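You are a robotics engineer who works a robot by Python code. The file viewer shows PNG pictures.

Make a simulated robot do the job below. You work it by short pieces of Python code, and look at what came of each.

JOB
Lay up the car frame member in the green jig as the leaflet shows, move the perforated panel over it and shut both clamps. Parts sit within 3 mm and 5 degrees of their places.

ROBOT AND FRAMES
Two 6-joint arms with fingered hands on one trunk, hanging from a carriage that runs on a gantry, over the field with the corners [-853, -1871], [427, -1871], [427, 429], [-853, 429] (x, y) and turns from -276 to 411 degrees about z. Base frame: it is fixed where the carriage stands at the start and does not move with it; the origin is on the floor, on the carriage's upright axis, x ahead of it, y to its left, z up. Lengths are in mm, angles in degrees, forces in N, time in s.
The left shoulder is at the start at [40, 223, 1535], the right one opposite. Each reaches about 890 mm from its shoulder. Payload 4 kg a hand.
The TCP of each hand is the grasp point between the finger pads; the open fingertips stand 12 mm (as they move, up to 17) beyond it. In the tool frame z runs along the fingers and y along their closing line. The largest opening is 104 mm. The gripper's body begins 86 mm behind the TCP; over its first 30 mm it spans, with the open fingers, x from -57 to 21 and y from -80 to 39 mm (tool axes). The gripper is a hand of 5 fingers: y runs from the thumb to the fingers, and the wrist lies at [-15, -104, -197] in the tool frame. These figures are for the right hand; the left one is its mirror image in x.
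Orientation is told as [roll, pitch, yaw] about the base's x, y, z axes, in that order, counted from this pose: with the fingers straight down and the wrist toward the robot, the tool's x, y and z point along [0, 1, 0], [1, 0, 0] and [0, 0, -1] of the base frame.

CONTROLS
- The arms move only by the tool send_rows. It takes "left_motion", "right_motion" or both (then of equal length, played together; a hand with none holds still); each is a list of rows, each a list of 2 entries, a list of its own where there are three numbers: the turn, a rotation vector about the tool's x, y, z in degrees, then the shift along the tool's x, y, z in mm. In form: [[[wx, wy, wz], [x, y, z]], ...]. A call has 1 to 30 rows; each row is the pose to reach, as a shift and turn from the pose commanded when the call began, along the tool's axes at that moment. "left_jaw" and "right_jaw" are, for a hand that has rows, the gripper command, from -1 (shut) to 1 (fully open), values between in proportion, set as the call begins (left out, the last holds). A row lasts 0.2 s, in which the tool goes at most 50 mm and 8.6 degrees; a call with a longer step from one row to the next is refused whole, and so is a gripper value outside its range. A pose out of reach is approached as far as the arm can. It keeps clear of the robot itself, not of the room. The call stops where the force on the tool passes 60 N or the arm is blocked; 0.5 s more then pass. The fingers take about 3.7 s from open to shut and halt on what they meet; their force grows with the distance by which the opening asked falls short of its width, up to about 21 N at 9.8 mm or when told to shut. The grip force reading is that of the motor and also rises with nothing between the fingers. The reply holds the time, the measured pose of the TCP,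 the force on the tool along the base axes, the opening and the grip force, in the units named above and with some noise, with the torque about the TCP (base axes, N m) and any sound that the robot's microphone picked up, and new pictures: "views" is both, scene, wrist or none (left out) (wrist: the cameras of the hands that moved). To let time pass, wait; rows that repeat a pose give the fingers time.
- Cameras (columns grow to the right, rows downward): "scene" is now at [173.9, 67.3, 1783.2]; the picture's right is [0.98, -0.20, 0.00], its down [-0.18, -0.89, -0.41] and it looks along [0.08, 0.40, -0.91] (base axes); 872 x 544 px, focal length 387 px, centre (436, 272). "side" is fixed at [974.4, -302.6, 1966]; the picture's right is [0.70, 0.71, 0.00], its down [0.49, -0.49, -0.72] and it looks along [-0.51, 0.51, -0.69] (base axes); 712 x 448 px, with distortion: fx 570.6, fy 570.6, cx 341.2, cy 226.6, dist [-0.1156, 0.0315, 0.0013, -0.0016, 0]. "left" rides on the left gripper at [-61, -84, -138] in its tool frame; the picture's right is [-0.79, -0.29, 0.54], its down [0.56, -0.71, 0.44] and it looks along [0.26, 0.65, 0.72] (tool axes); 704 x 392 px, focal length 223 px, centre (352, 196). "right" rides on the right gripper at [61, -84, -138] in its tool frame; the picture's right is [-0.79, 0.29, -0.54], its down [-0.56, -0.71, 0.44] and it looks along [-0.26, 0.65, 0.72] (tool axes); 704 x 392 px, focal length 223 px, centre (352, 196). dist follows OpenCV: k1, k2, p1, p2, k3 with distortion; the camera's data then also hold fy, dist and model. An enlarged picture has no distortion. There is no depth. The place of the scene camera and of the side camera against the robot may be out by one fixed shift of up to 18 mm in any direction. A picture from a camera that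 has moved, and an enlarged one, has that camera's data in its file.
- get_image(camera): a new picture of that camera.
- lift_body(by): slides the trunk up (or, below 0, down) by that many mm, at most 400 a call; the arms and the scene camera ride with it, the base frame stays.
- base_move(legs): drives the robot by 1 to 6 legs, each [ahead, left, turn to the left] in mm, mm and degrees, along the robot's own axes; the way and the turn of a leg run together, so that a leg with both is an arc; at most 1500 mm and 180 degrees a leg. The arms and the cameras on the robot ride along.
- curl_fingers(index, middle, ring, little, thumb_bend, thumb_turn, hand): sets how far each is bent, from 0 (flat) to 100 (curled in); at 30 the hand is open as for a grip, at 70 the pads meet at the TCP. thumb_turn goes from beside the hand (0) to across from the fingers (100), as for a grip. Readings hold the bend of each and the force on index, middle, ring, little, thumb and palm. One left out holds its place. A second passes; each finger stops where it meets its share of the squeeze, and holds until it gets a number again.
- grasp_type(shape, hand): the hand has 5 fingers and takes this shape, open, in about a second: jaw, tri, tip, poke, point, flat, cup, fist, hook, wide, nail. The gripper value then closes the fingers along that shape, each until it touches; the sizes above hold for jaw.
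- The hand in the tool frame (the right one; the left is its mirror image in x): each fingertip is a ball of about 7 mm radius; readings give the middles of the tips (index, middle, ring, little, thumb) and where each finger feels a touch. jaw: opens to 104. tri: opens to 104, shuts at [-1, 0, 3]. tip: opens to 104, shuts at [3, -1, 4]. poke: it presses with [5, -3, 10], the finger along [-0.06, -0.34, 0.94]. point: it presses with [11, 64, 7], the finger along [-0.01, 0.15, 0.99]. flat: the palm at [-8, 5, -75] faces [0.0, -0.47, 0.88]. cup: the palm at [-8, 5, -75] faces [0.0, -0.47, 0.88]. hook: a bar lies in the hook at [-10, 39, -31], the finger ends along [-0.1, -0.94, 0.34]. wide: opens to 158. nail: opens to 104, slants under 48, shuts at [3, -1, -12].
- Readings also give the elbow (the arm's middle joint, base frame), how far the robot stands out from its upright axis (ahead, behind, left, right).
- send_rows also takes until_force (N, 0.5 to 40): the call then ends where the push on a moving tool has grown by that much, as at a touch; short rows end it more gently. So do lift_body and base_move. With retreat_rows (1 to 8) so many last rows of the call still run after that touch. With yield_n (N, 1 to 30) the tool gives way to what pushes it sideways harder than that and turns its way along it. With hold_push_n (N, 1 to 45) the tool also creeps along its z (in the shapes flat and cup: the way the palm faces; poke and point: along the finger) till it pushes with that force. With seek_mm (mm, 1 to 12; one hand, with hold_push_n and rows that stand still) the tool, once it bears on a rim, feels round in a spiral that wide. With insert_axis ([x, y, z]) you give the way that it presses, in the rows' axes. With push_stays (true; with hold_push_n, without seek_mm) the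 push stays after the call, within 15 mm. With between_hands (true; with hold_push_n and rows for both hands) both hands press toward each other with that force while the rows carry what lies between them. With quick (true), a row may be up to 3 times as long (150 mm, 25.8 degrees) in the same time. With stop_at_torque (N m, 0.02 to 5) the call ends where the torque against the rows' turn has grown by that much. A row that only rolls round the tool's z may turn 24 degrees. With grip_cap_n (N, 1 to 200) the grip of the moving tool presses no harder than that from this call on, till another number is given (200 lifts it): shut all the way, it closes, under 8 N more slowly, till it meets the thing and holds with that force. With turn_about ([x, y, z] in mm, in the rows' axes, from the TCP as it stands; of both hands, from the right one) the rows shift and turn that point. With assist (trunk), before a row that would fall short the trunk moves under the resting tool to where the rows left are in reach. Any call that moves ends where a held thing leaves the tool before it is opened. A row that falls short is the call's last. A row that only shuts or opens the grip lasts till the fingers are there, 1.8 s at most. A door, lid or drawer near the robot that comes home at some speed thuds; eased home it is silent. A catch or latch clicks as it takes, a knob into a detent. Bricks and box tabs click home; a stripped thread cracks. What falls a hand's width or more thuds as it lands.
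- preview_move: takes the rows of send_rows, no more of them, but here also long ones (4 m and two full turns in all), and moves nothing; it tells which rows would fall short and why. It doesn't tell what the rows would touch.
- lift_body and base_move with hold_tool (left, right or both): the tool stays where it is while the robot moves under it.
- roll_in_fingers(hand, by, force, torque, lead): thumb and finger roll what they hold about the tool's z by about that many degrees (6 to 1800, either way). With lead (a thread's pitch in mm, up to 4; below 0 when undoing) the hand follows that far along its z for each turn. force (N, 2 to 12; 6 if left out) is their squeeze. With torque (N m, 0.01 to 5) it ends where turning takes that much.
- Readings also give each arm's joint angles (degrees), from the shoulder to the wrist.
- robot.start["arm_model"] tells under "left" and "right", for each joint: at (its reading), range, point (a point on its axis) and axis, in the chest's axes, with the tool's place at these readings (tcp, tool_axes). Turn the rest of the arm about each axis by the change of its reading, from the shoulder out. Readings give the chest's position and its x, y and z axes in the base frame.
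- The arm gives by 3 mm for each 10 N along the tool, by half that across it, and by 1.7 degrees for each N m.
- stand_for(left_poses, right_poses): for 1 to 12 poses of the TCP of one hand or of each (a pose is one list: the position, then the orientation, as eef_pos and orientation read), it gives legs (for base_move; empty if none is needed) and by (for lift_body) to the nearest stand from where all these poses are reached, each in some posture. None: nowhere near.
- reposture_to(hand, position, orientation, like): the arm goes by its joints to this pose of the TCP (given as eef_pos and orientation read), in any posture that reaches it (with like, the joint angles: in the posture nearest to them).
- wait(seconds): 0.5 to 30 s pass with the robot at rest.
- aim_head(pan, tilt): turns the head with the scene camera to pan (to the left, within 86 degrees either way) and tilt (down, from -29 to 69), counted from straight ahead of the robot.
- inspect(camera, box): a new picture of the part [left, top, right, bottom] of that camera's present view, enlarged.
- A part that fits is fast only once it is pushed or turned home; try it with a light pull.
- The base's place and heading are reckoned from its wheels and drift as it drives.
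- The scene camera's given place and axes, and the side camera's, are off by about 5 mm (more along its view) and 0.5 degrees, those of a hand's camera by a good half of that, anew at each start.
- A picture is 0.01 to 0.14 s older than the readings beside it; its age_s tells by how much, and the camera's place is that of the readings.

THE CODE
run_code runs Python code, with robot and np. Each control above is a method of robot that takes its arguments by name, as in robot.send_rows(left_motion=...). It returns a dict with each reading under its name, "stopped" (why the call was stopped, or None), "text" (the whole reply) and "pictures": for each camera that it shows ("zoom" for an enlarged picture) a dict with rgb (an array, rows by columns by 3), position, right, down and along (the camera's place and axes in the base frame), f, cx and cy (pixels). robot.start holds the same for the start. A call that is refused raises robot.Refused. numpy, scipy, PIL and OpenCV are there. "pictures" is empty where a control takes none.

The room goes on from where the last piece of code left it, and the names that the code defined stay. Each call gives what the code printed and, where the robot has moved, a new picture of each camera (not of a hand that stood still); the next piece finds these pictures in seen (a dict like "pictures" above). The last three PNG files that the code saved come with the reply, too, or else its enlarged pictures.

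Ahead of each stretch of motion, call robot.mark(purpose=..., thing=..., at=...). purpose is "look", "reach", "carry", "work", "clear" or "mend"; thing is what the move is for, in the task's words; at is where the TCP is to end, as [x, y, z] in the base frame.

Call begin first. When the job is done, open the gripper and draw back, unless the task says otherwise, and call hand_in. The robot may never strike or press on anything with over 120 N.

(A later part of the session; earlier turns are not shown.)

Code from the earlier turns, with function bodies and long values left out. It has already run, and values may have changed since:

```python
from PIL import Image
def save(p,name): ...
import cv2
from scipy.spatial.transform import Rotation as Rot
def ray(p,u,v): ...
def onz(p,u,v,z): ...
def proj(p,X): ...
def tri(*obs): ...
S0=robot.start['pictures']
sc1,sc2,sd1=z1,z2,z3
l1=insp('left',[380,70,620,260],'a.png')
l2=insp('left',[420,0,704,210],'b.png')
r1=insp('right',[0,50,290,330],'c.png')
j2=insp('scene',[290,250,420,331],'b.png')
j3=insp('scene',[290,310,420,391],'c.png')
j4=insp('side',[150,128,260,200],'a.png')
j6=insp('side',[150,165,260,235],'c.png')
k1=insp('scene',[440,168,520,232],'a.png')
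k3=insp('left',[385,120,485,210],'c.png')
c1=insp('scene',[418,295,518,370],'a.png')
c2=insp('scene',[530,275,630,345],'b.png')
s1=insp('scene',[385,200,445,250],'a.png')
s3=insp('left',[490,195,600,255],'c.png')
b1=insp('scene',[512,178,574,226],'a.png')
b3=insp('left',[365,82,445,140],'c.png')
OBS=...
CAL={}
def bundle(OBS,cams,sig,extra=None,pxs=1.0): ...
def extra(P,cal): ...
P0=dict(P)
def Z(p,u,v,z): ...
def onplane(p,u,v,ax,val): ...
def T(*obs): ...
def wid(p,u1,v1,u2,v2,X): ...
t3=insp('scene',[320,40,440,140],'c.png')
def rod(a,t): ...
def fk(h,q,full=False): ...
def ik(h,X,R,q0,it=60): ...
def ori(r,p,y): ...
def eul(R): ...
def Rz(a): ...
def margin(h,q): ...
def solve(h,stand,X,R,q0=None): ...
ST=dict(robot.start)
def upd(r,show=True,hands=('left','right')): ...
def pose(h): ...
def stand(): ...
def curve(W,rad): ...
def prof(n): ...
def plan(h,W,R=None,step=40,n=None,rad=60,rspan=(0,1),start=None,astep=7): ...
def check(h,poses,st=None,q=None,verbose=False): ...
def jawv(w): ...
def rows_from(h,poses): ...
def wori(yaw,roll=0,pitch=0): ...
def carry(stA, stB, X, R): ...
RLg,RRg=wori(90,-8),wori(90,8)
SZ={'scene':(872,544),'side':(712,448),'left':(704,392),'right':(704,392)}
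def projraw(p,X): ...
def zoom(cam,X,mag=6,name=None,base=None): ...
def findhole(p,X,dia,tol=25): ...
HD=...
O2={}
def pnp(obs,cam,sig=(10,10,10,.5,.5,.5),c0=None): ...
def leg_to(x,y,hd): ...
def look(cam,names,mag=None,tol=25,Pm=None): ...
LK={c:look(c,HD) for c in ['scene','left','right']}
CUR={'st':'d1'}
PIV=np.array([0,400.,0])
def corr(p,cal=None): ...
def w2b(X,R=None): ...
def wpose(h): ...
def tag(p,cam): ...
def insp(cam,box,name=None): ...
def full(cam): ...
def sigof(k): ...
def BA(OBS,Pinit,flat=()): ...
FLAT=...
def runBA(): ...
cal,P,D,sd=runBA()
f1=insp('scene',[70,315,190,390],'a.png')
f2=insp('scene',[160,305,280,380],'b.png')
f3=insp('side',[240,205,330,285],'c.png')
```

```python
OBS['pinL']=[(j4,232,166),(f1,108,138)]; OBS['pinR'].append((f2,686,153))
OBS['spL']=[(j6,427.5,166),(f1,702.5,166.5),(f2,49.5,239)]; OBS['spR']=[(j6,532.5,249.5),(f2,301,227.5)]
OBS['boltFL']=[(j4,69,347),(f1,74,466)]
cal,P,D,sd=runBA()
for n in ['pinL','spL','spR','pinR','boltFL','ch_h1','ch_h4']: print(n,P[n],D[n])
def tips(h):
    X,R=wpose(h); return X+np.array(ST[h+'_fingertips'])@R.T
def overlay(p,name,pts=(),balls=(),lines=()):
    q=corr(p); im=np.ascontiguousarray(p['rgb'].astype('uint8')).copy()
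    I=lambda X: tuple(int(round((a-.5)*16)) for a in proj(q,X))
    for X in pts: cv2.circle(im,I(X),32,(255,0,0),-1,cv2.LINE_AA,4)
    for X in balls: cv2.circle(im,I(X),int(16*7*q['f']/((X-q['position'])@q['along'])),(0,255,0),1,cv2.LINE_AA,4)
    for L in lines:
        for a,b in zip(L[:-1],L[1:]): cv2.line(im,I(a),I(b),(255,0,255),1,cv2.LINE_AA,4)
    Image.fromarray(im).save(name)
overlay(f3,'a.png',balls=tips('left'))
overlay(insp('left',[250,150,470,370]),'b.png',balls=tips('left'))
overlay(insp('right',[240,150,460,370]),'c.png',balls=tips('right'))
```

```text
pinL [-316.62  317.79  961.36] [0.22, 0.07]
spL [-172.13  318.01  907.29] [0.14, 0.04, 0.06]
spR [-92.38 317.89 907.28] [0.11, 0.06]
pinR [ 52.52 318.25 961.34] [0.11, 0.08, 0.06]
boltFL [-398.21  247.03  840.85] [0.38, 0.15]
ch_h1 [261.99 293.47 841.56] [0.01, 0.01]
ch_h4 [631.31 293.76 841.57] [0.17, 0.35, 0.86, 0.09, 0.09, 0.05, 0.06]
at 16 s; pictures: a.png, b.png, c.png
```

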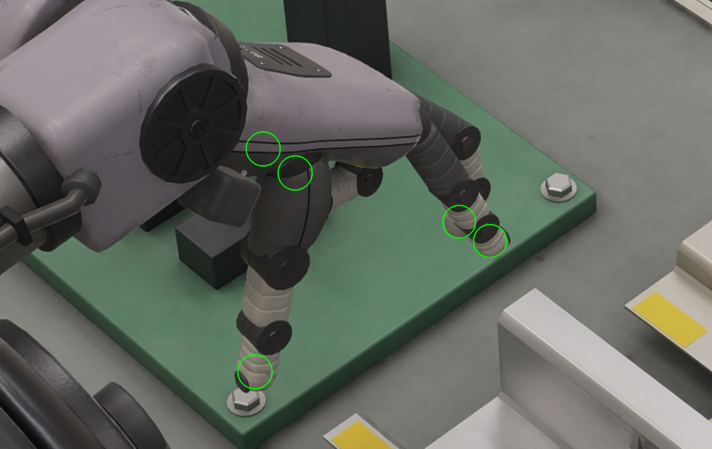

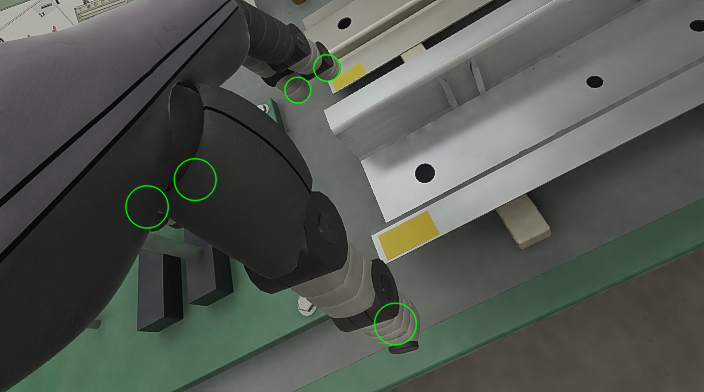

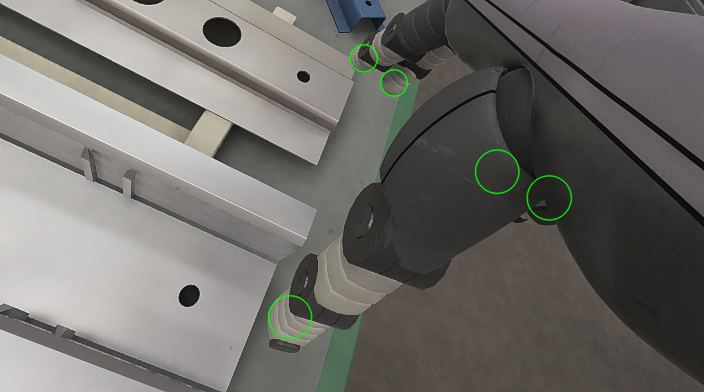

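```python
def snap(): CUR['k']=CUR.get('k',1)+1
def send(show=True,**kw):
    r=robot.send_rows(**kw); snap()
    return upd(r,show,[h for h in('left','right') if h+'_motion' in kw])
def wplan(h,W,R=None,**kw):
    Wb=[w2b(w) for w in W]; Rb=None if R is None else w2b(W[-1],R)[1]
    return plan(h,Wb,Rb,**kw)
CH=(P0['ch_h1']+P0['ch_h4'])/2
gL=np.array([CH[0]-207,CH[1]-52,890.5]); gR=np.array([CH[0]+207,CH[1]+52,890.5])
rl,pl=wplan('left',[gL+[0,0,40],gL],RLg,n=9,rspan=(0,.6)); rr,pr=wplan('right',[gR+[0,0,40],gR],RRg,n=9,rspan=(0,.6))
check('left',pl);check('right',pr)
r=send(left_motion=rl,right_motion=rr,left_jaw=jawv(52),right_jaw=jawv(52))
print(tips('left'),tips('right'))
```

```text
left ok True rows 9 max dq 3.6 margin 14.2 min|j6| 39.5 end [ -5.13  -5.96   0.    81.88   0.67 -39.46   2.35]
right ok True rows 9 max dq 4.5 margin 18.7 min|j6| 35.9 end [ 18.    -3.44   0.    54.5    8.01 -35.87  -4.87]
t 18.4 stopped None base [424.3, -206.3, 87.4] chest [421.9, -205.7, 1534.4]
  left [241.6, 241.7, 890.6] [-8.3, 0.0, 90.1] F [0.2, -1.2, 0.4] M [0.01, -0.01, 0.04] w 51.4 g 0.0 ff [0.0, 0.0, 0.0, 0.1, 0.0, 0.0] q [-5.1, -6.0, 0.0, 81.8, 0.7, -39.4, 2.8]
  right [655.2, 345.6, 891.5] [8.1, -0.3, 90.2] F [0.5, 0.9, -0.4] M [0.0, 0.01, 0.02] w 51.9 g 0.1 ff [0.1, 0.1, 0.0, 0.0, 0.0, 0.0] q [18.1, -3.2, 0.0, 54.5, 9.1, -35.7, -6.0]
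[[250.6  275.81 887.02]
 [232.34 275.08 885.47]
 [207.19 235.12 941.31]
 [190.57 232.79 945.15]
 [241.38 207.69 888.18]] [[645.43 378.98 888.95]
 [664.47 378.77 886.44]
 [688.11 338.26 942.69]
 [705.18 336.   946.91]
 [654.99 312.02 887.98]]
at 18 s; pictures: scene, right, left, side
```

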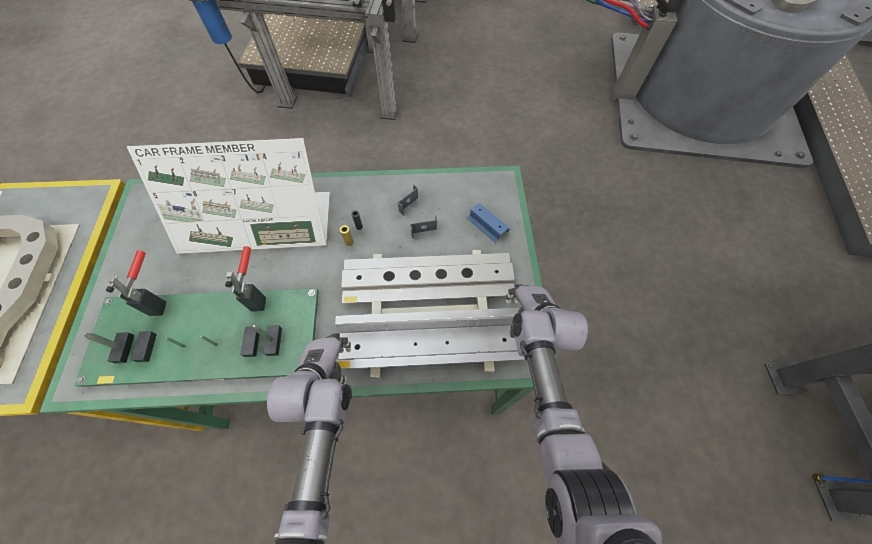

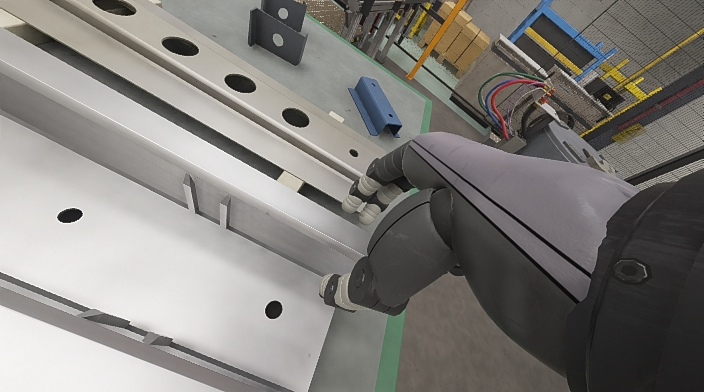

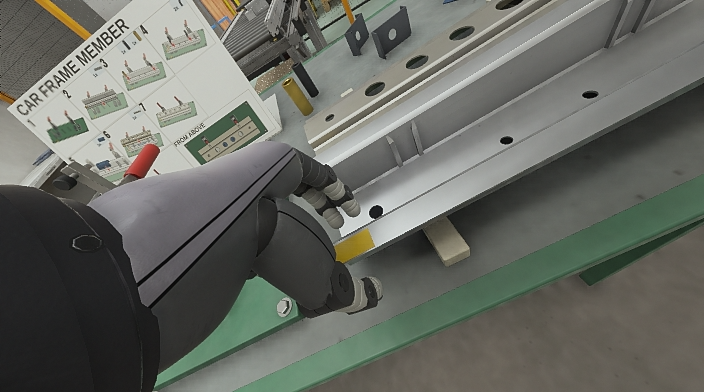

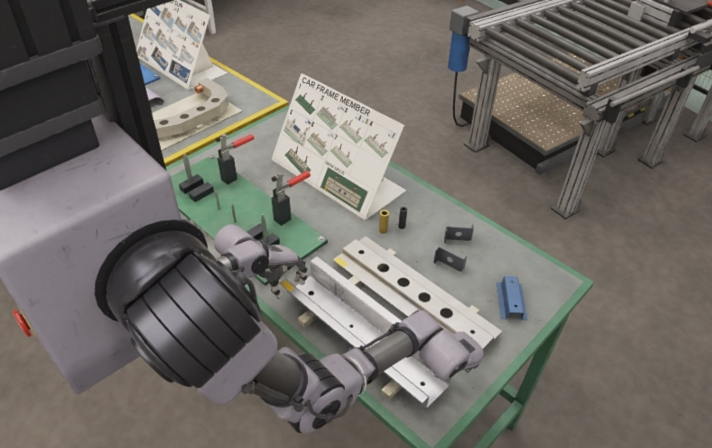

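```python
def rel(h,ds,ws=None):
    # rows from cumulative world shifts (and cumulative world rotvecs in deg)
    R=wpose(h)[1]
    return [[(R.T@np.array(ws[i] if ws is not None else [0,0,0],float)).tolist(),(R.T@np.array(d,float)).tolist()] for i,d in enumerate(ds)]
ds=[[0,0,-2]]*8
r=send(left_motion=rel('left',ds),right_motion=rel('right',ds),left_jaw=-1,right_jaw=-1)
print(tips('left'),tips('right')); print(r['text'])
```

```text
t 20.5 stopped None base [424.3, -206.3, 87.4] chest [421.9, -205.5, 1534.4]
  left [240.4, 243.1, 888.7] [-8.3, 0.0, 90.1] F [-0.3, 0.7, -0.2] M [0.19, -0.01, 0.02] w 18.9 g 21.4 ff [5.8, 3.7, 0.1, 0.1, 9.4, 0.1] q [-5.0, -6.0, 0.0, 81.2, 0.7, -38.8, 2.8]
  right [654.3, 345.0, 890.1] [8.1, -0.3, 90.2] F [-0.5, 2.0, 0.2] M [-0.03, 0.01, -0.02] w 11.5 g 14.8 ff [1.0, 0.8, 0.0, 0.0, 0.3, 0.0] q [18.3, -3.2, 0.0, 53.7, 9.2, -35.3, -6.0]
[[247.26 259.41 885.51]
 [230.41 259.07 883.96]
 [206.24 237.12 940.46]
 [189.7  233.79 945.12]
 [240.81 229.19 886.48]] [[646.67 359.6  886.35]
 [663.51 351.37 885.23]
 [687.21 337.66 941.29]
 [704.28 335.4  945.51]
 [654.26 325.12 886.83]]
time_s: 20.5
left_eef_pos: [240.4, 243.1, 888.7]
left_orientation: [-8.3, 0.0, 90.1]
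left_ft_force: [-0.3, 0.7, -0.2]
left_mean force: [0.08, 0.48, -0.04]
left_moment: [0.19, -0.01, 0.02]
left_grip_width: 18.9
left_grasp_force: 21.4
left_shape: tri
left_bend: [63.0, 63.0, 96.0, 97.0, 63.0, 100.0]
left_finger forces: [5.8, 3.7, 0.1, 0.1, 9.4, 0.1]
left_fingertips: [[-6.7, 15.9, 4.2], [10.2, 15.6, 3.3], [26.0, -6.3, -56.1], [41.7, -9.6, -63.1], [-0.4, -14.3, 2.3]]
left_touch: [[-6.8, 11.1, 3.3], [9.7, 10.8, 3.5], -, -, [-0.7, -14.1, -8.2]]
left_joint angles: [-5.0, -6.0, 0.0, 81.2, 0.7, -38.8, 2.8]
left_elbow: [240.6, -158.6, 1189.4]
right_eef_pos: [654.3, 345.0, 890.1]
right_orientation: [8.1, -0.3, 90.2]
right_ft_force: [-0.5, 2.0, 0.2]
right_mean force: [0.06, 0.29, -0.25]
right_moment: [-0.03, 0.01, -0.02]
right_grip_width: 11.5
right_grasp_force: 14.8
right_shape: tri
right_bend: [65.0, 70.0, 95.0, 96.0, 61.0, 100.0]
right_finger forces: [1.0, 0.8, 0.0, 0.0, 0.3, 0.0]
right_fingertips: [[6.6, 14.1, 4.8], [-10.2, 5.8, 3.5], [-25.7, -7.7, -55.4], [-42.0, -10.0, -62.0], [-0.7, -20.4, 3.1]]
right_touch: [[8.0, 12.7, -6.0], [-9.2, 12.2, -6.5], -, -, -]
right_joint angles: [18.3, -3.2, 0.0, 53.7, 9.2, -35.3, -6.0]
right_elbow: [635.1, -37.0, 1217.5]
left joints allow a turn about the tool's z of: [120.0, -20.0]
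right joints allow a turn about the tool's z of: [70.0, -40.0]
trunk travel left (down, up): [-708.0, 92.0]
robot x, y, heading: [424.3, -206.3, 87.4]
stands out: [610.0, 94.0, 284.0, 297.0]
chest position: [421.9, -205.5, 1534.4]
chest axes: [[0.0487, 0.9988, 0.0002], [-0.9988, 0.0487, 0.0], [-0.0001, -0.0002, 1.0]]
head pan, tilt: [-0.1, 63.9]
at 20 s; pictures: scene, right, left, side
```

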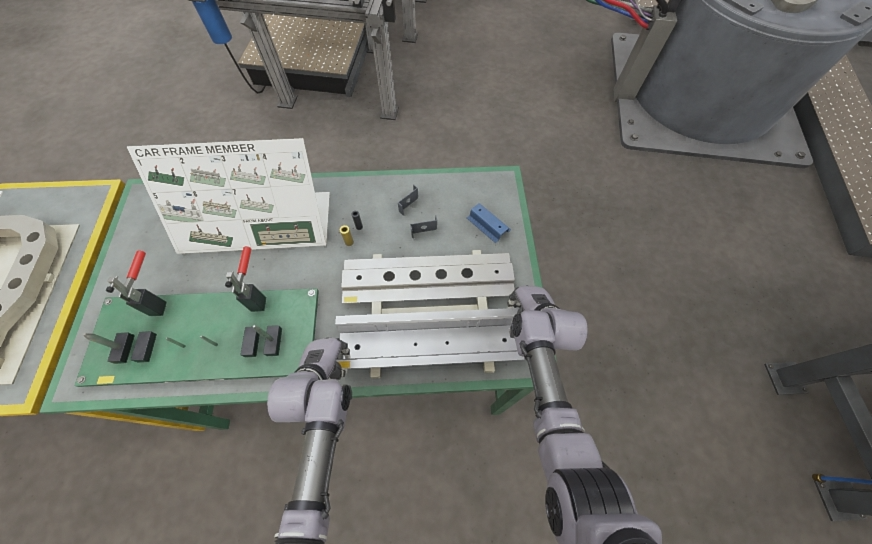

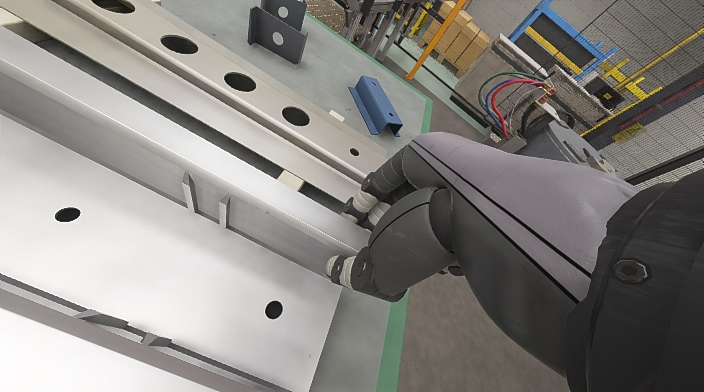

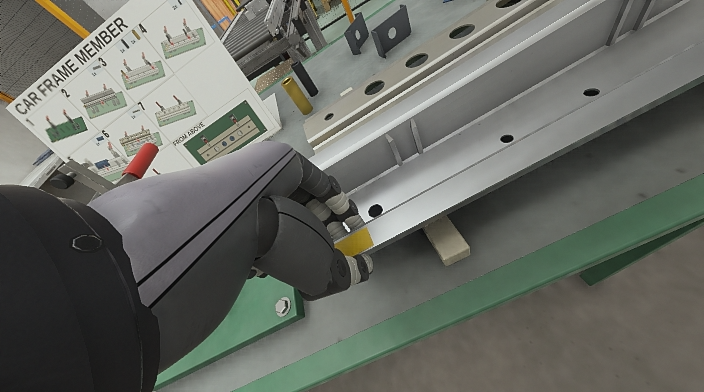

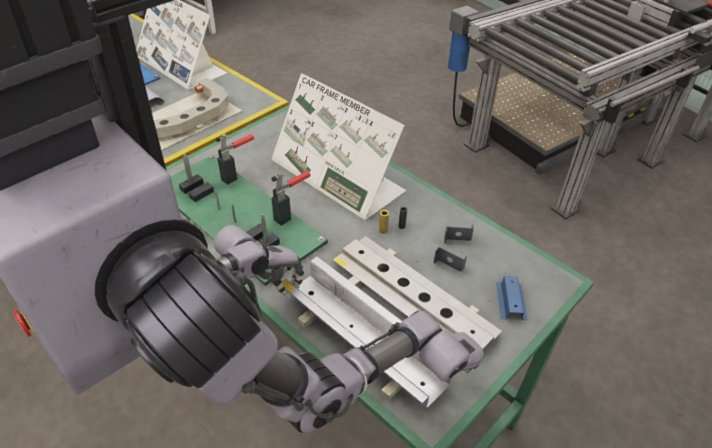

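```python
def hs(h): print(h,'bend',ST[h+'_bend'],'tips',ST[h+'_fingertips'],'touch',[l for l in ST['text'].split('\n') if l.startswith(h+'_touch') or l.startswith(h+'_mean')])
r=upd(robot.wait(seconds=0.6)); hs('left');hs('right')
overlay(insp('right',[290,170,440,320]),'a.png',balls=tips('right'))
overlay(insp('left',[280,170,430,320]),'b.png',balls=tips('left'))
insp('side',[410,330,490,410],'c.png');
```

```text
t 21.1 stopped None base [424.3, -206.3, 87.4] chest [421.8, -205.8, 1534.4]
  left [241.1, 242.0, 887.0] [-8.2, -0.5, 90.2] F [0.5, 2.1, 0.5] M [0.34, 0.0, 0.01] w 17.2 g 21.9 ff [11.3, 8.9, 0.1, 0.0, 20.1, 0.0] q [-5.1, -6.0, 0.0, 81.0, 0.7, -38.0, 2.8]
  right [654.3, 343.8, 887.2] [8.2, 0.4, 90.2] F [-0.6, 0.2, -0.5] M [-0.41, 0.03, 0.0] w 8.4 g 21.0 ff [13.4, 7.9, 0.1, 0.0, 19.5, 0.0] q [18.6, -3.2, 0.0, 53.2, 9.0, -35.6, -5.9]
left bend [64.0, 64.0, 99.0, 100.0, 64.0, 100.0] tips [[-7.1, 15.3, 4.1], [10.2, 15.6, 3.3], [26.4, -6.9, -61.8], [41.7, -10.0, -67.0], [-0.1, -14.4, 1.7]] touch ['left_mean force: [0.26, 1.26, -0.34]', 'left_touch: [[-7.0, 11.3, 3.5], [9.5, 11.3, 3.4], -, -, [-0.4, -13.8, -9.1]]']
right bend [67.0, 72.0, 99.0, 99.0, 63.0, 100.0] tips [[5.9, 10.7, 4.0], [-9.8, 3.5, 1.6], [-26.0, -7.6, -60.8], [-41.7, -10.5, -66.0], [0.4, -15.0, 2.6]] touch ['right_mean force: [0.43, 1.02, -0.21]', 'right_touch: [[8.2, 13.8, -7.5], [-9.5, 13.4, -9.8], -, -, [-0.1, -10.3, 2.2]]']
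at 21 s; pictures: scene, right, side, a.png, b.png, c.png
```

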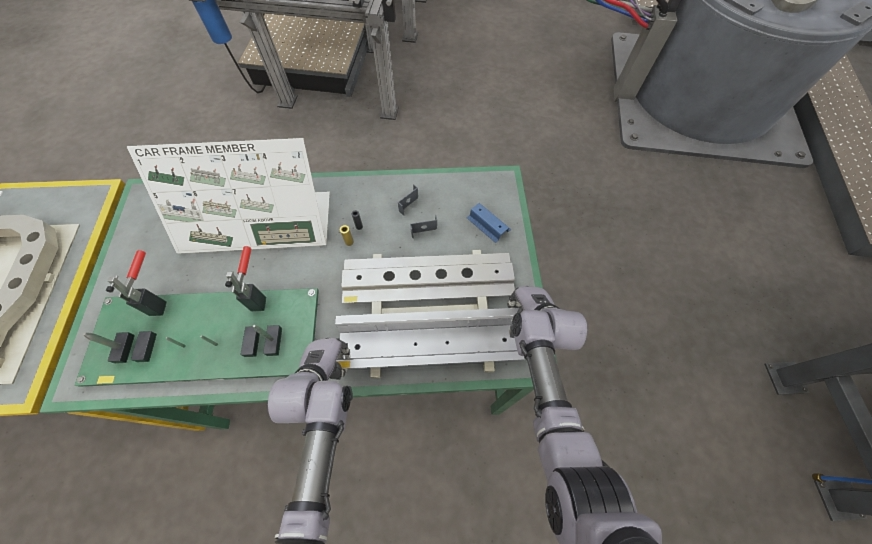

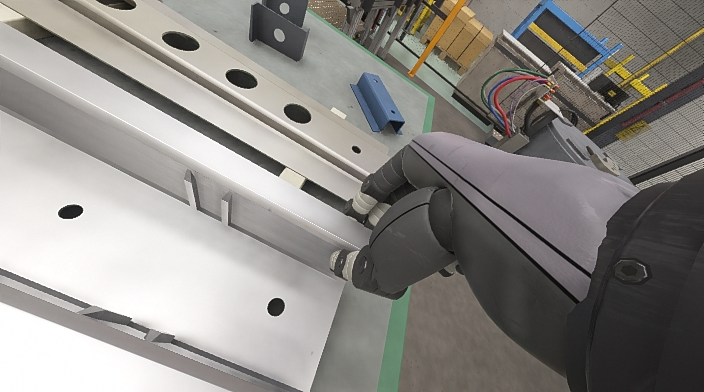

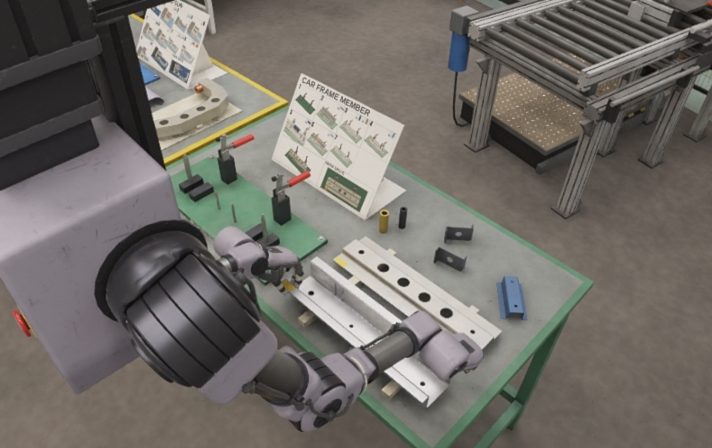

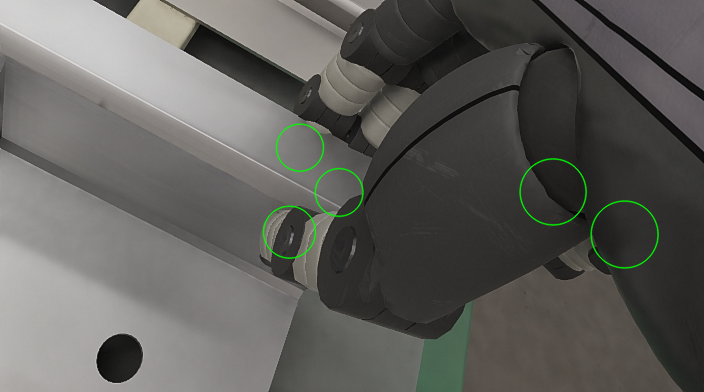

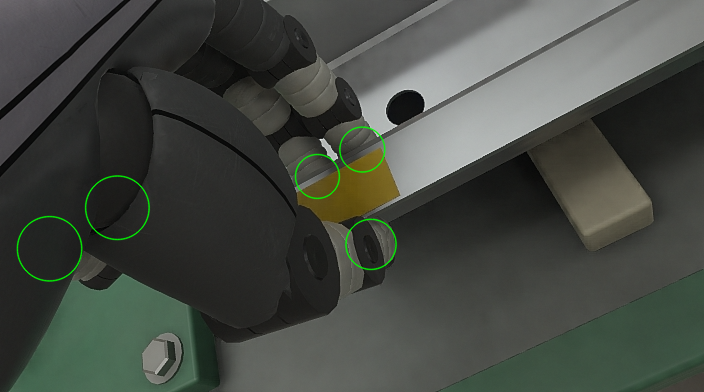

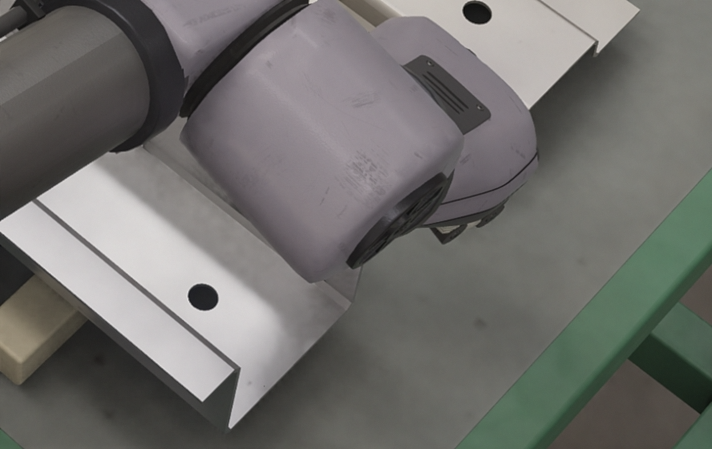

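```python
JC=(P0['pinL']+P0['pinR'])/2
robot.mark(purpose='carry',thing='lower channel of the car frame member',at=[float(JC[0]+207),float(JC[1]+51),907])
def relpath(W,n,rad=50):
    pts,s=curve([[0,0,0]]+list(W),rad); return [[np.interp(u*s[-1],s,pts[:,k]) for k in range(3)] for u in prof(n)]
ds=[[0,0,2]]+relpath([[0,0,60],[0,23,140]],10)
print(robot.preview_move(left_motion=rel('left',ds),right_motion=rel('right',ds))['text'][:120])
r=send(left_motion=rel('left',ds),right_motion=rel('right',ds)); hs('left');hs('right')
```

```text
every row is in reach
left fingertips at the last pose, as now bent (base frame): [[248.0, 281.0, 1025.0], [231.0, 282.0
t 23.8 stopped None base [424.3, -206.3, 87.4] chest [422.7, -207.6, 1535.4]
  left [240.3, 264.1, 1026.8] [-8.2, -0.5, 90.2] F [-2.7, -1.0, -8.4] M [0.34, -0.02, -0.01] w 16.8 g 20.9 ff [10.4, 8.8, 0.0, 0.0, 21.9, 0.0] q [-3.9, -8.7, 0.0, 105.9, -1.9, -64.2, 2.4]
  right [654.0, 364.1, 1028.8] [8.1, 0.6, 90.0] F [1.9, 1.3, -8.5] M [-0.38, -0.01, -0.06] w 6.9 g 20.9 ff [16.6, 5.8, 0.0, 0.0, 19.8, 0.0] q [17.2, -4.5, 0.0, 81.4, 4.4, -62.4, -0.9]
left bend [64.0, 64.0, 100.0, 100.0, 64.0, 100.0] tips [[-7.1, 15.3, 4.1], [10.2, 15.6, 3.3], [26.3, -5.0, -64.3], [43.3, -7.4, -71.4], [-0.1, -14.4, 1.7]] touch ['left_touch: [[-7.2, 10.6, 4.4], [9.8, 10.9, 3.5], -, -, [-0.1, -14.1, -8.4]]']
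right bend [66.0, 71.0, 100.0, 100.0, 63.0, 100.0] tips [[5.9, 10.7, 4.0], [-9.8, 3.4, 3.5], [-27.3, -5.0, -66.2], [-43.0, -7.4, -71.0], [-1.3, -14.8, 2.4]] touch ['right_touch: [[8.3, 14.3, -6.8], [-10.2, 14.2, -9.3], -, -, [-0.7, -11.5, 1.8]]']
at 24 s; pictures: scene, right, left, side
```

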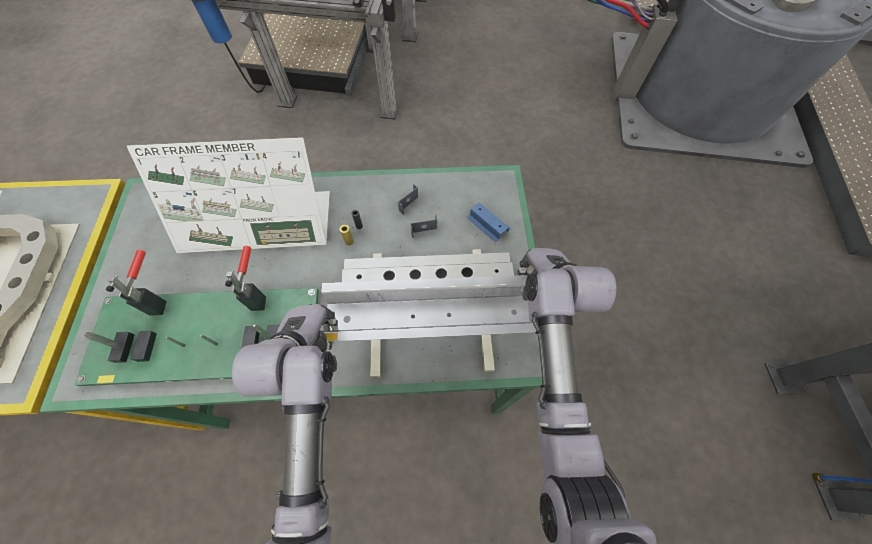

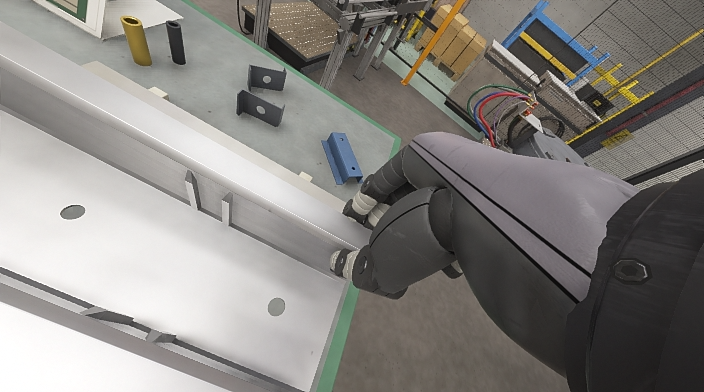

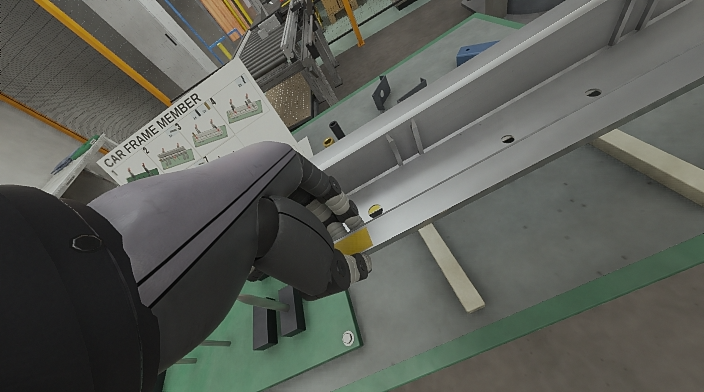

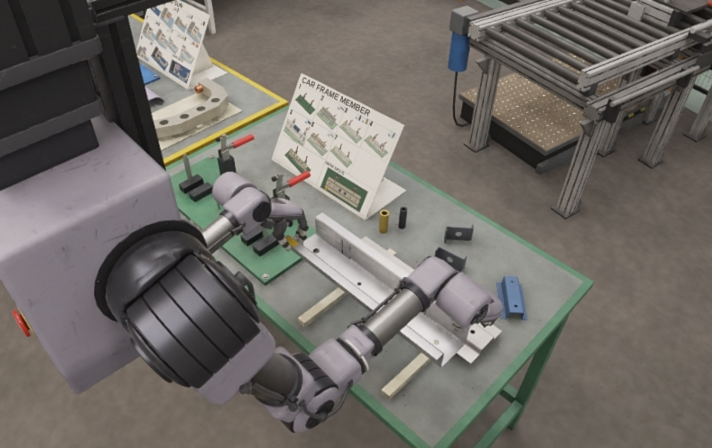

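```python
def drive(x,y,hd=None,show=True,**kw):
    hd=ST['robot x, y, heading'][2] if hd is None else hd
    r=robot.base_move(legs=[leg_to(x,y,hd)],**kw); snap()
    old=CUR['st']; CUR['st']='d%d'%(int(old[1:])+1); CAL[CUR['st']]=CAL[old].copy()
    return upd(r,show)
x0,y0,h0=ST['robot x, y, heading']
r=drive(x0+JC[0]-CH[0],y0+1)
hz=980.5
g1=zoom('left',[P0['pinL'][0],318,hz],5,'a.png'); g2=zoom('right',[P0['pinR'][0],318,hz],5,'b.png'); g3=zoom('scene',[JC[0],318,hz],3.5,'c.png')
```

```text
t 27.3 stopped None base [-164.7, -202.8, 86.9] chest [-163.8, -202.7, 1534.7]
  left [-344.5, 268.8, 1028.3] [-8.2, -0.5, 90.1] F [-3.0, -1.2, -8.5] M [0.35, -0.04, -0.04] w 16.4 g 20.9 ff [10.2, 8.8, 0.0, 0.1, 21.4, 0.0] q [-3.9, -8.6, 0.0, 106.0, -1.8, -64.2, 2.4]
  right [68.9, 368.9, 1028.4] [8.1, 0.6, 90.0] F [3.2, 0.5, -8.8] M [-0.39, -0.06, -0.03] w 5.5 g 20.8 ff [16.9, 4.8, 0.0, 0.0, 19.2, 0.0] q [17.2, -4.5, 0.0, 81.4, 4.4, -62.4, -0.9]
at 27 s; pictures: scene, right, left, side, a.png, b.png, c.png
```

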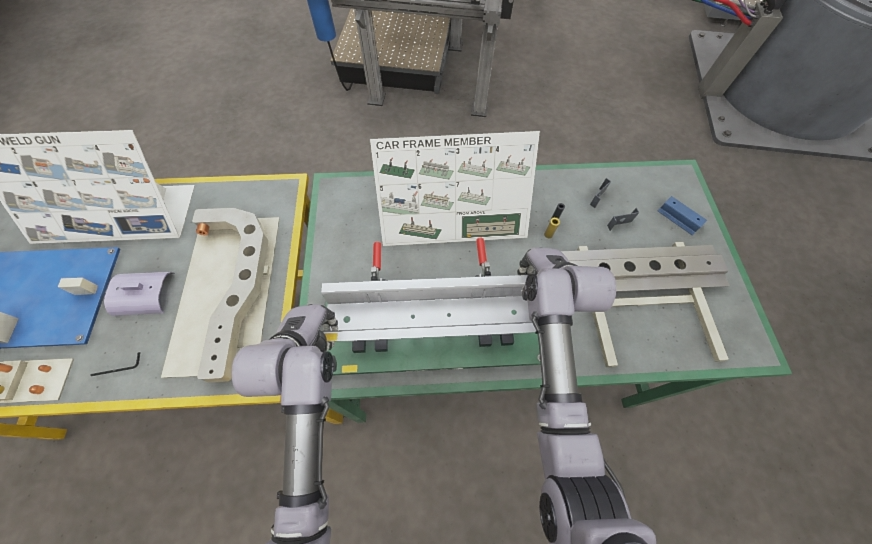

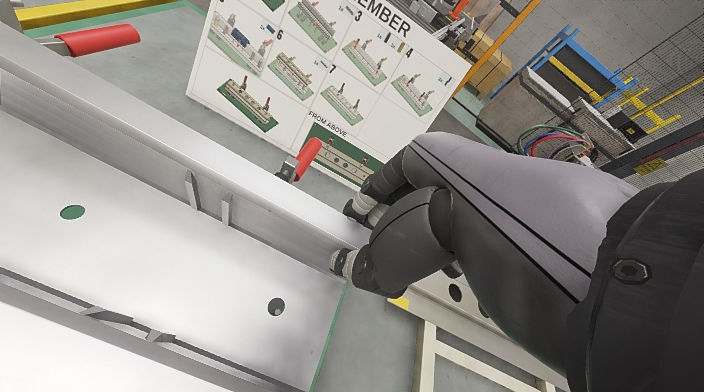

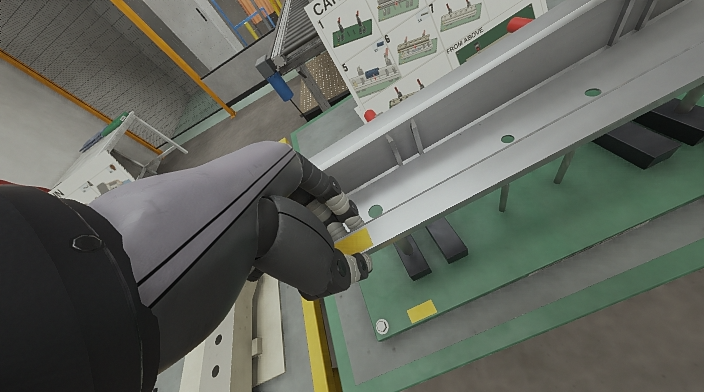

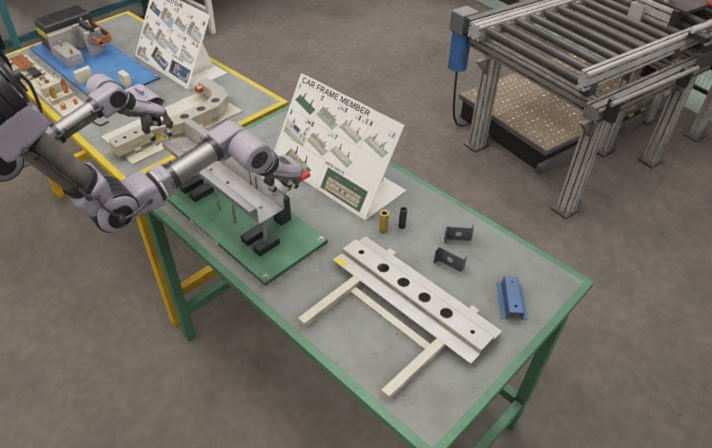

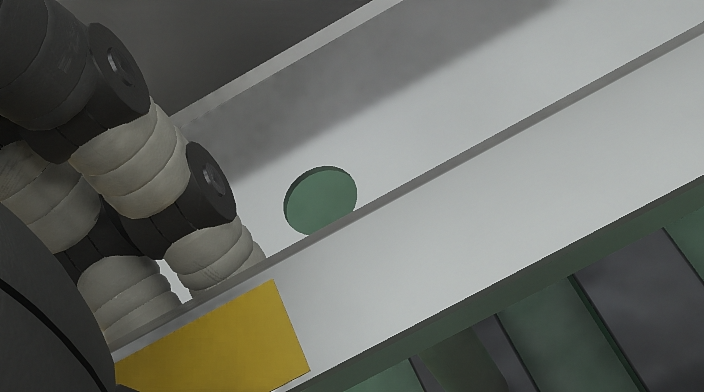

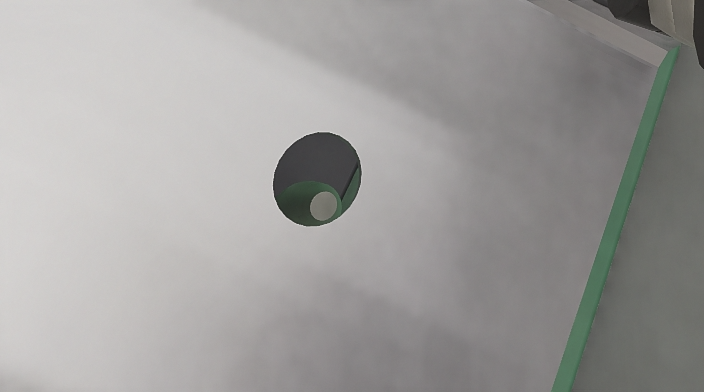

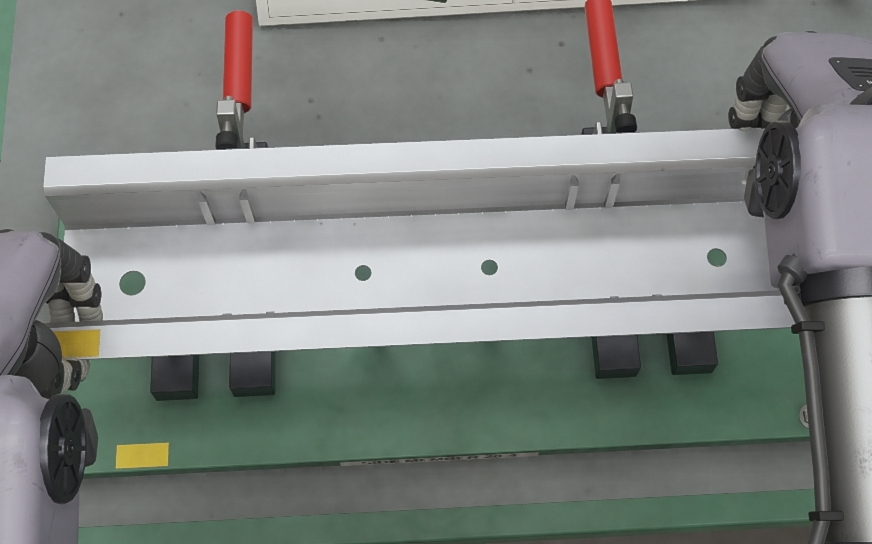

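```python
for n,o in look('scene',['pan_o2','pan_o4','pan_h2','blue1','blue2']).items(): OBS[n].append(o)
OBS['pinR'].append((g2,323,206))
g4=zoom('left',P0['boltFL'],6); g5=zoom('side',[0,318,1000],6)
print('pinR seen',Z(g2,323,206,961.3)-P0['pinR'])
print('h1',T((g1,320,201),(g3,132.5,283)),'h4',T((g2,317,179),(g3,716.5,257)))
overlay(g4,'a.png',pts=[P0['boltFL']]); overlay(g5,'b.png',pts=[P0['pinR']])
```

```text
scene pan_o2 [-1.37  0.5   0.  ]
scene pan_o4 [-1.44  0.61  0.  ]
scene pan_h2 [-1.39  0.54  0.  ]
scene blue1 [-1.53  0.46  0.  ]
scene blue2 [-1.42  0.5  -0.  ]
pinR seen [-1.01 -0.13 -0.04]
h1 (array([-322.45,  319.17,  982.25]), [0.4, 0.4]) h4 (array([ 46.36, 317.64, 983.88]), [0.2, 0.2])
at 27 s; pictures: a.png, b.png
```

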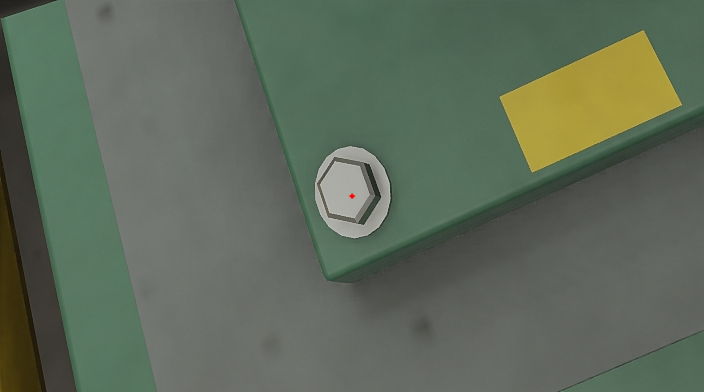

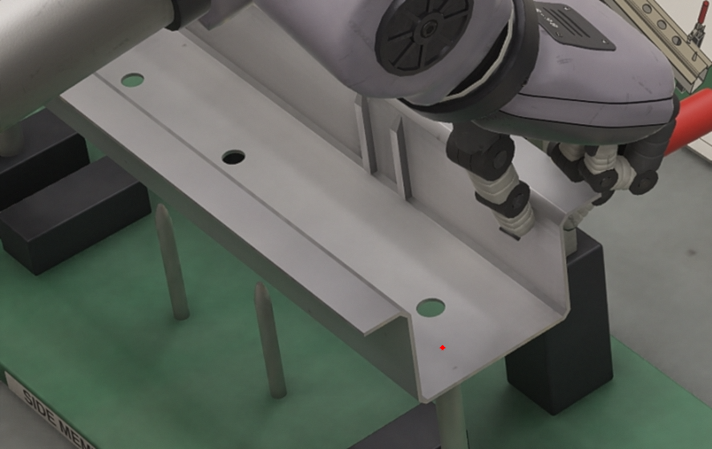

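```python
OBS['boltFL'].append((g4,344.5,189.5))
OBS['t_h1']=[(g1,320,201),(g3,132.5,283)]; OBS['t_h4']=[(g2,317,179),(g3,716.5,257),(g5,430,307)]
OBS['t_h2']=[(g3,363,272.5),(g5,132.5,79)]; OBS['t_h3']=[(g3,489.5,267),(g5,233,156.5)]
cal,P,D,sd=runBA()
for k in ['shift','scene','left','right','d1','d2']: print(k,cal[k])
for n in ['pinL','t_h1','spL','t_h2','spR','t_h3','pinR','t_h4']: print(n,P[n],D[n])
print('flange corners',onplane(g5,364,333,0,P['t_h4'][0]+45),onplane(g3,46,157,0,P['t_h1'][0]-45))
```

```text
shift [ 2.19 -5.1   9.08]
scene [ 1.5  -3.29  3.76  0.17  0.42 -0.18]
left [ 1.21 -2.64 -2.25  0.2   0.06  0.08]
right [-1.79  1.02  2.76  0.11  0.12 -0.16]
d1 [-0.26  0.52  0.01]
d2 [ 0.57 -0.36  0.  ]
pinL [-316.97  317.5   961.29] [0.23, 0.08]
t_h1 [-322.37  319.7   978.97] [0.05, 0.25]
spL [-172.54  317.83  907.06] [0.12, 0.04, 0.05]
t_h2 [-176.93  318.69  981.74] [0.18, 0.11]
spR [-92.76 317.73 907.06] [0.13, 0.08]
t_h3 [-97.03 318.22 981.92] [0.0, 0.0]
pinR [ 52.25 318.08 961.26] [0.16, 0.1, 0.08, 0.03]
t_h4 [ 47.42 317.73 982.22] [0.01, 0.06, 0.02]
flange corners [  92.42  253.92 1037.21] [-367.37  384.19 1033.4 ]
at 27 s; pictures: none, as the robot has not moved
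```

```python
aL=np.array([5.2,-2.1,0]); aR=np.array([4.6,.5,0])
zs=[-3,-8,-13]+list(np.linspace(-18,-118,21))+[-120,-122,-124]
dl=[aL*min(1,(i+1)/2)+[0,0,z] for i,z in enumerate(zs)]; dr=[aR*min(1,(i+1)/2)+[0,0,z] for i,z in enumerate(zs)]
r=send(left_motion=rel('left',dl),right_motion=rel('right',dr),until_force=8); hs('left');hs('right')
```

```text
t 33.7 stopped stopped in row 27 (left hand): the force on the tool changed by as much as was asked; the commanded pose now lies on the row's line, as far along as the tool got base [-165.0, -202.8, 86.9] chest [-164.1, -202.4, 1534.6]
  left [-340.0, 268.1, 907.7] [-8.2, -0.6, 90.1] F [-1.1, -0.1, -7.5] M [0.35, -0.02, 0.03] w 17.0 g 21.0 ff [11.6, 9.0, 0.0, 0.0, 21.8, 0.1] q [-2.7, -6.7, 0.0, 82.2, -0.4, -41.5, 3.3]
  right [74.4, 368.3, 907.8] [7.8, 1.2, 89.9] F [0.9, -0.1, -8.0] M [-0.35, -0.05, -0.02] w 5.6 g 21.4 ff [17.8, 4.7, 0.0, 0.0, 20.1, 0.1] q [21.9, -3.0, 0.0, 52.4, 8.0, -38.7, -4.5]
left bend [65.0, 65.0, 100.0, 100.0, 64.0, 100.0] tips [[-7.1, 15.3, 4.1], [10.8, 15.3, 2.7], [26.3, -5.0, -64.3], [43.3, -7.4, -71.4], [-0.1, -14.4, 1.7]] touch ['left_touch: [[-7.2, 10.1, 3.6], [9.9, 9.9, 2.6], -, -, [0.3, -13.8, -9.3]]']
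right bend [67.0, 71.0, 100.0, 100.0, 63.0, 100.0] tips [[6.6, 10.7, 3.9], [-10.0, 3.9, 3.8], [-27.3, -5.0, -66.2], [-43.0, -7.4, -71.0], [-0.2, -14.6, 2.4]] touch ['right_touch: [[8.1, 14.3, -8.2], [-10.5, 14.8, -9.9], -, -, [0.0, -9.6, 2.6]]']
at 34 s; pictures: scene, right, left, side
```

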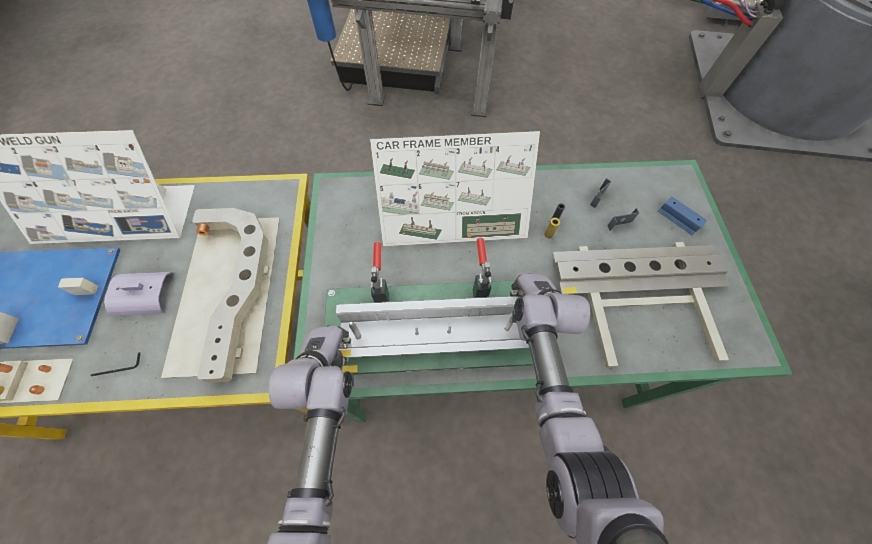

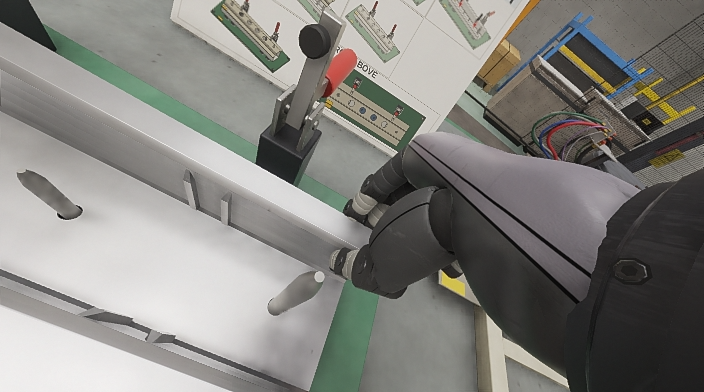

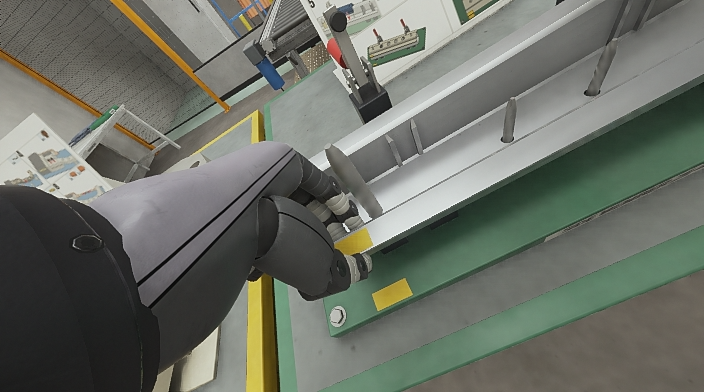

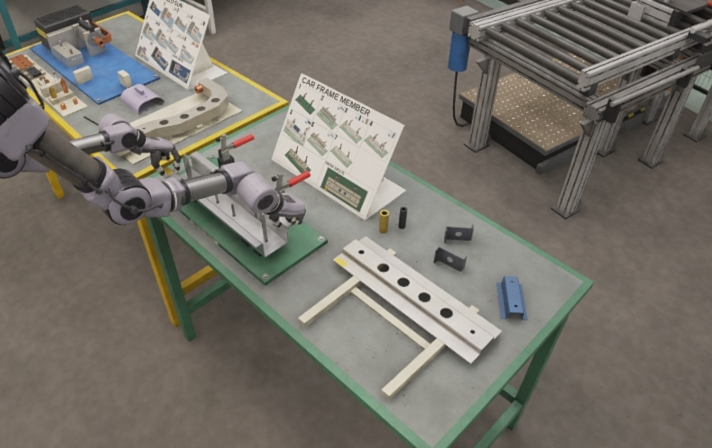

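```python
robot.mark(purpose='clear',thing='lower channel of the car frame member',at=[50,266,1000])
ds=[[0,0,-2]]*7
r=send(left_motion=rel('left',ds),right_motion=rel('right',ds),left_jaw=jawv(44),right_jaw=jawv(46)); hs('left');hs('right')
def body(a,l,z):
    x,y,hd,_=stand(); return Rz(hd)@np.array([a,l,0.])+[x,y,z]
XLw=wpose('left')[0]; XRw=wpose('right')[0]
rl,pl=wplan('left',[XLw+[-3,0,120],body(340,280,1080)],wori(87),n=12,rspan=(.4,1),rad=50)
rr,pr=wplan('right',[XRw+[3,0,100],body(500,-190,1005)],wori(120),n=12,rspan=(.4,1),rad=30)
check('left',pl);check('right',pr)
```

```text
t 35.4 stopped None base [-165.0, -202.8, 86.9] chest [-163.0, -202.1, 1533.7]
  left [-338.5, 268.7, 905.0] [-8.2, -0.6, 90.1] F [0.5, 0.1, 0.4] M [-0.03, 0.01, 0.01] w 43.2 g 0.0 ff [0.0, 0.0, 0.0, 0.0, 0.0, 0.1] q [-2.5, -6.8, 0.0, 81.5, -0.5, -41.0, 3.3]
  right [74.1, 371.6, 905.9] [8.0, 0.3, 89.9] F [-0.4, 0.4, -0.1] M [-0.01, 0.05, -0.01] w 46.3 g 0.2 ff [0.1, 0.0, 0.1, 0.0, 0.0, 0.0] q [22.0, -2.9, 0.0, 51.5, 8.5, -37.3, -5.0]
left bend [53.0, 54.0, 95.0, 96.0, 53.0, 100.0] tips [[-8.0, 28.8, 3.5], [10.2, 28.7, 3.8], [26.0, -7.3, -55.5], [41.6, -10.3, -62.0], [0.2, -29.9, 2.5]] touch ['left_mean force: [-0.4, -0.03, 0.08]']
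right bend [52.0, 52.0, 95.0, 97.0, 52.0, 100.0] tips [[7.5, 29.4, 3.7], [-10.2, 29.2, 4.8], [-26.5, -6.7, -55.9], [-42.2, -9.7, -62.1], [-0.6, -32.9, 2.4]] touch ['right_mean force: [0.08, -0.63, 0.22]']
left ok True rows 12 max dq 5.8 margin 12.1 min|j6| 42.9 end [-23.39   3.48   0.   131.95   1.78 -71.52   2.53]
right ok True rows 12 max dq 5.8 margin 19.3 min|j6| 38.9 end [  6.35  -3.69   0.    94.46  16.92 -69.87 -35.15]
at 35 s; pictures: scene, right, left, side
```

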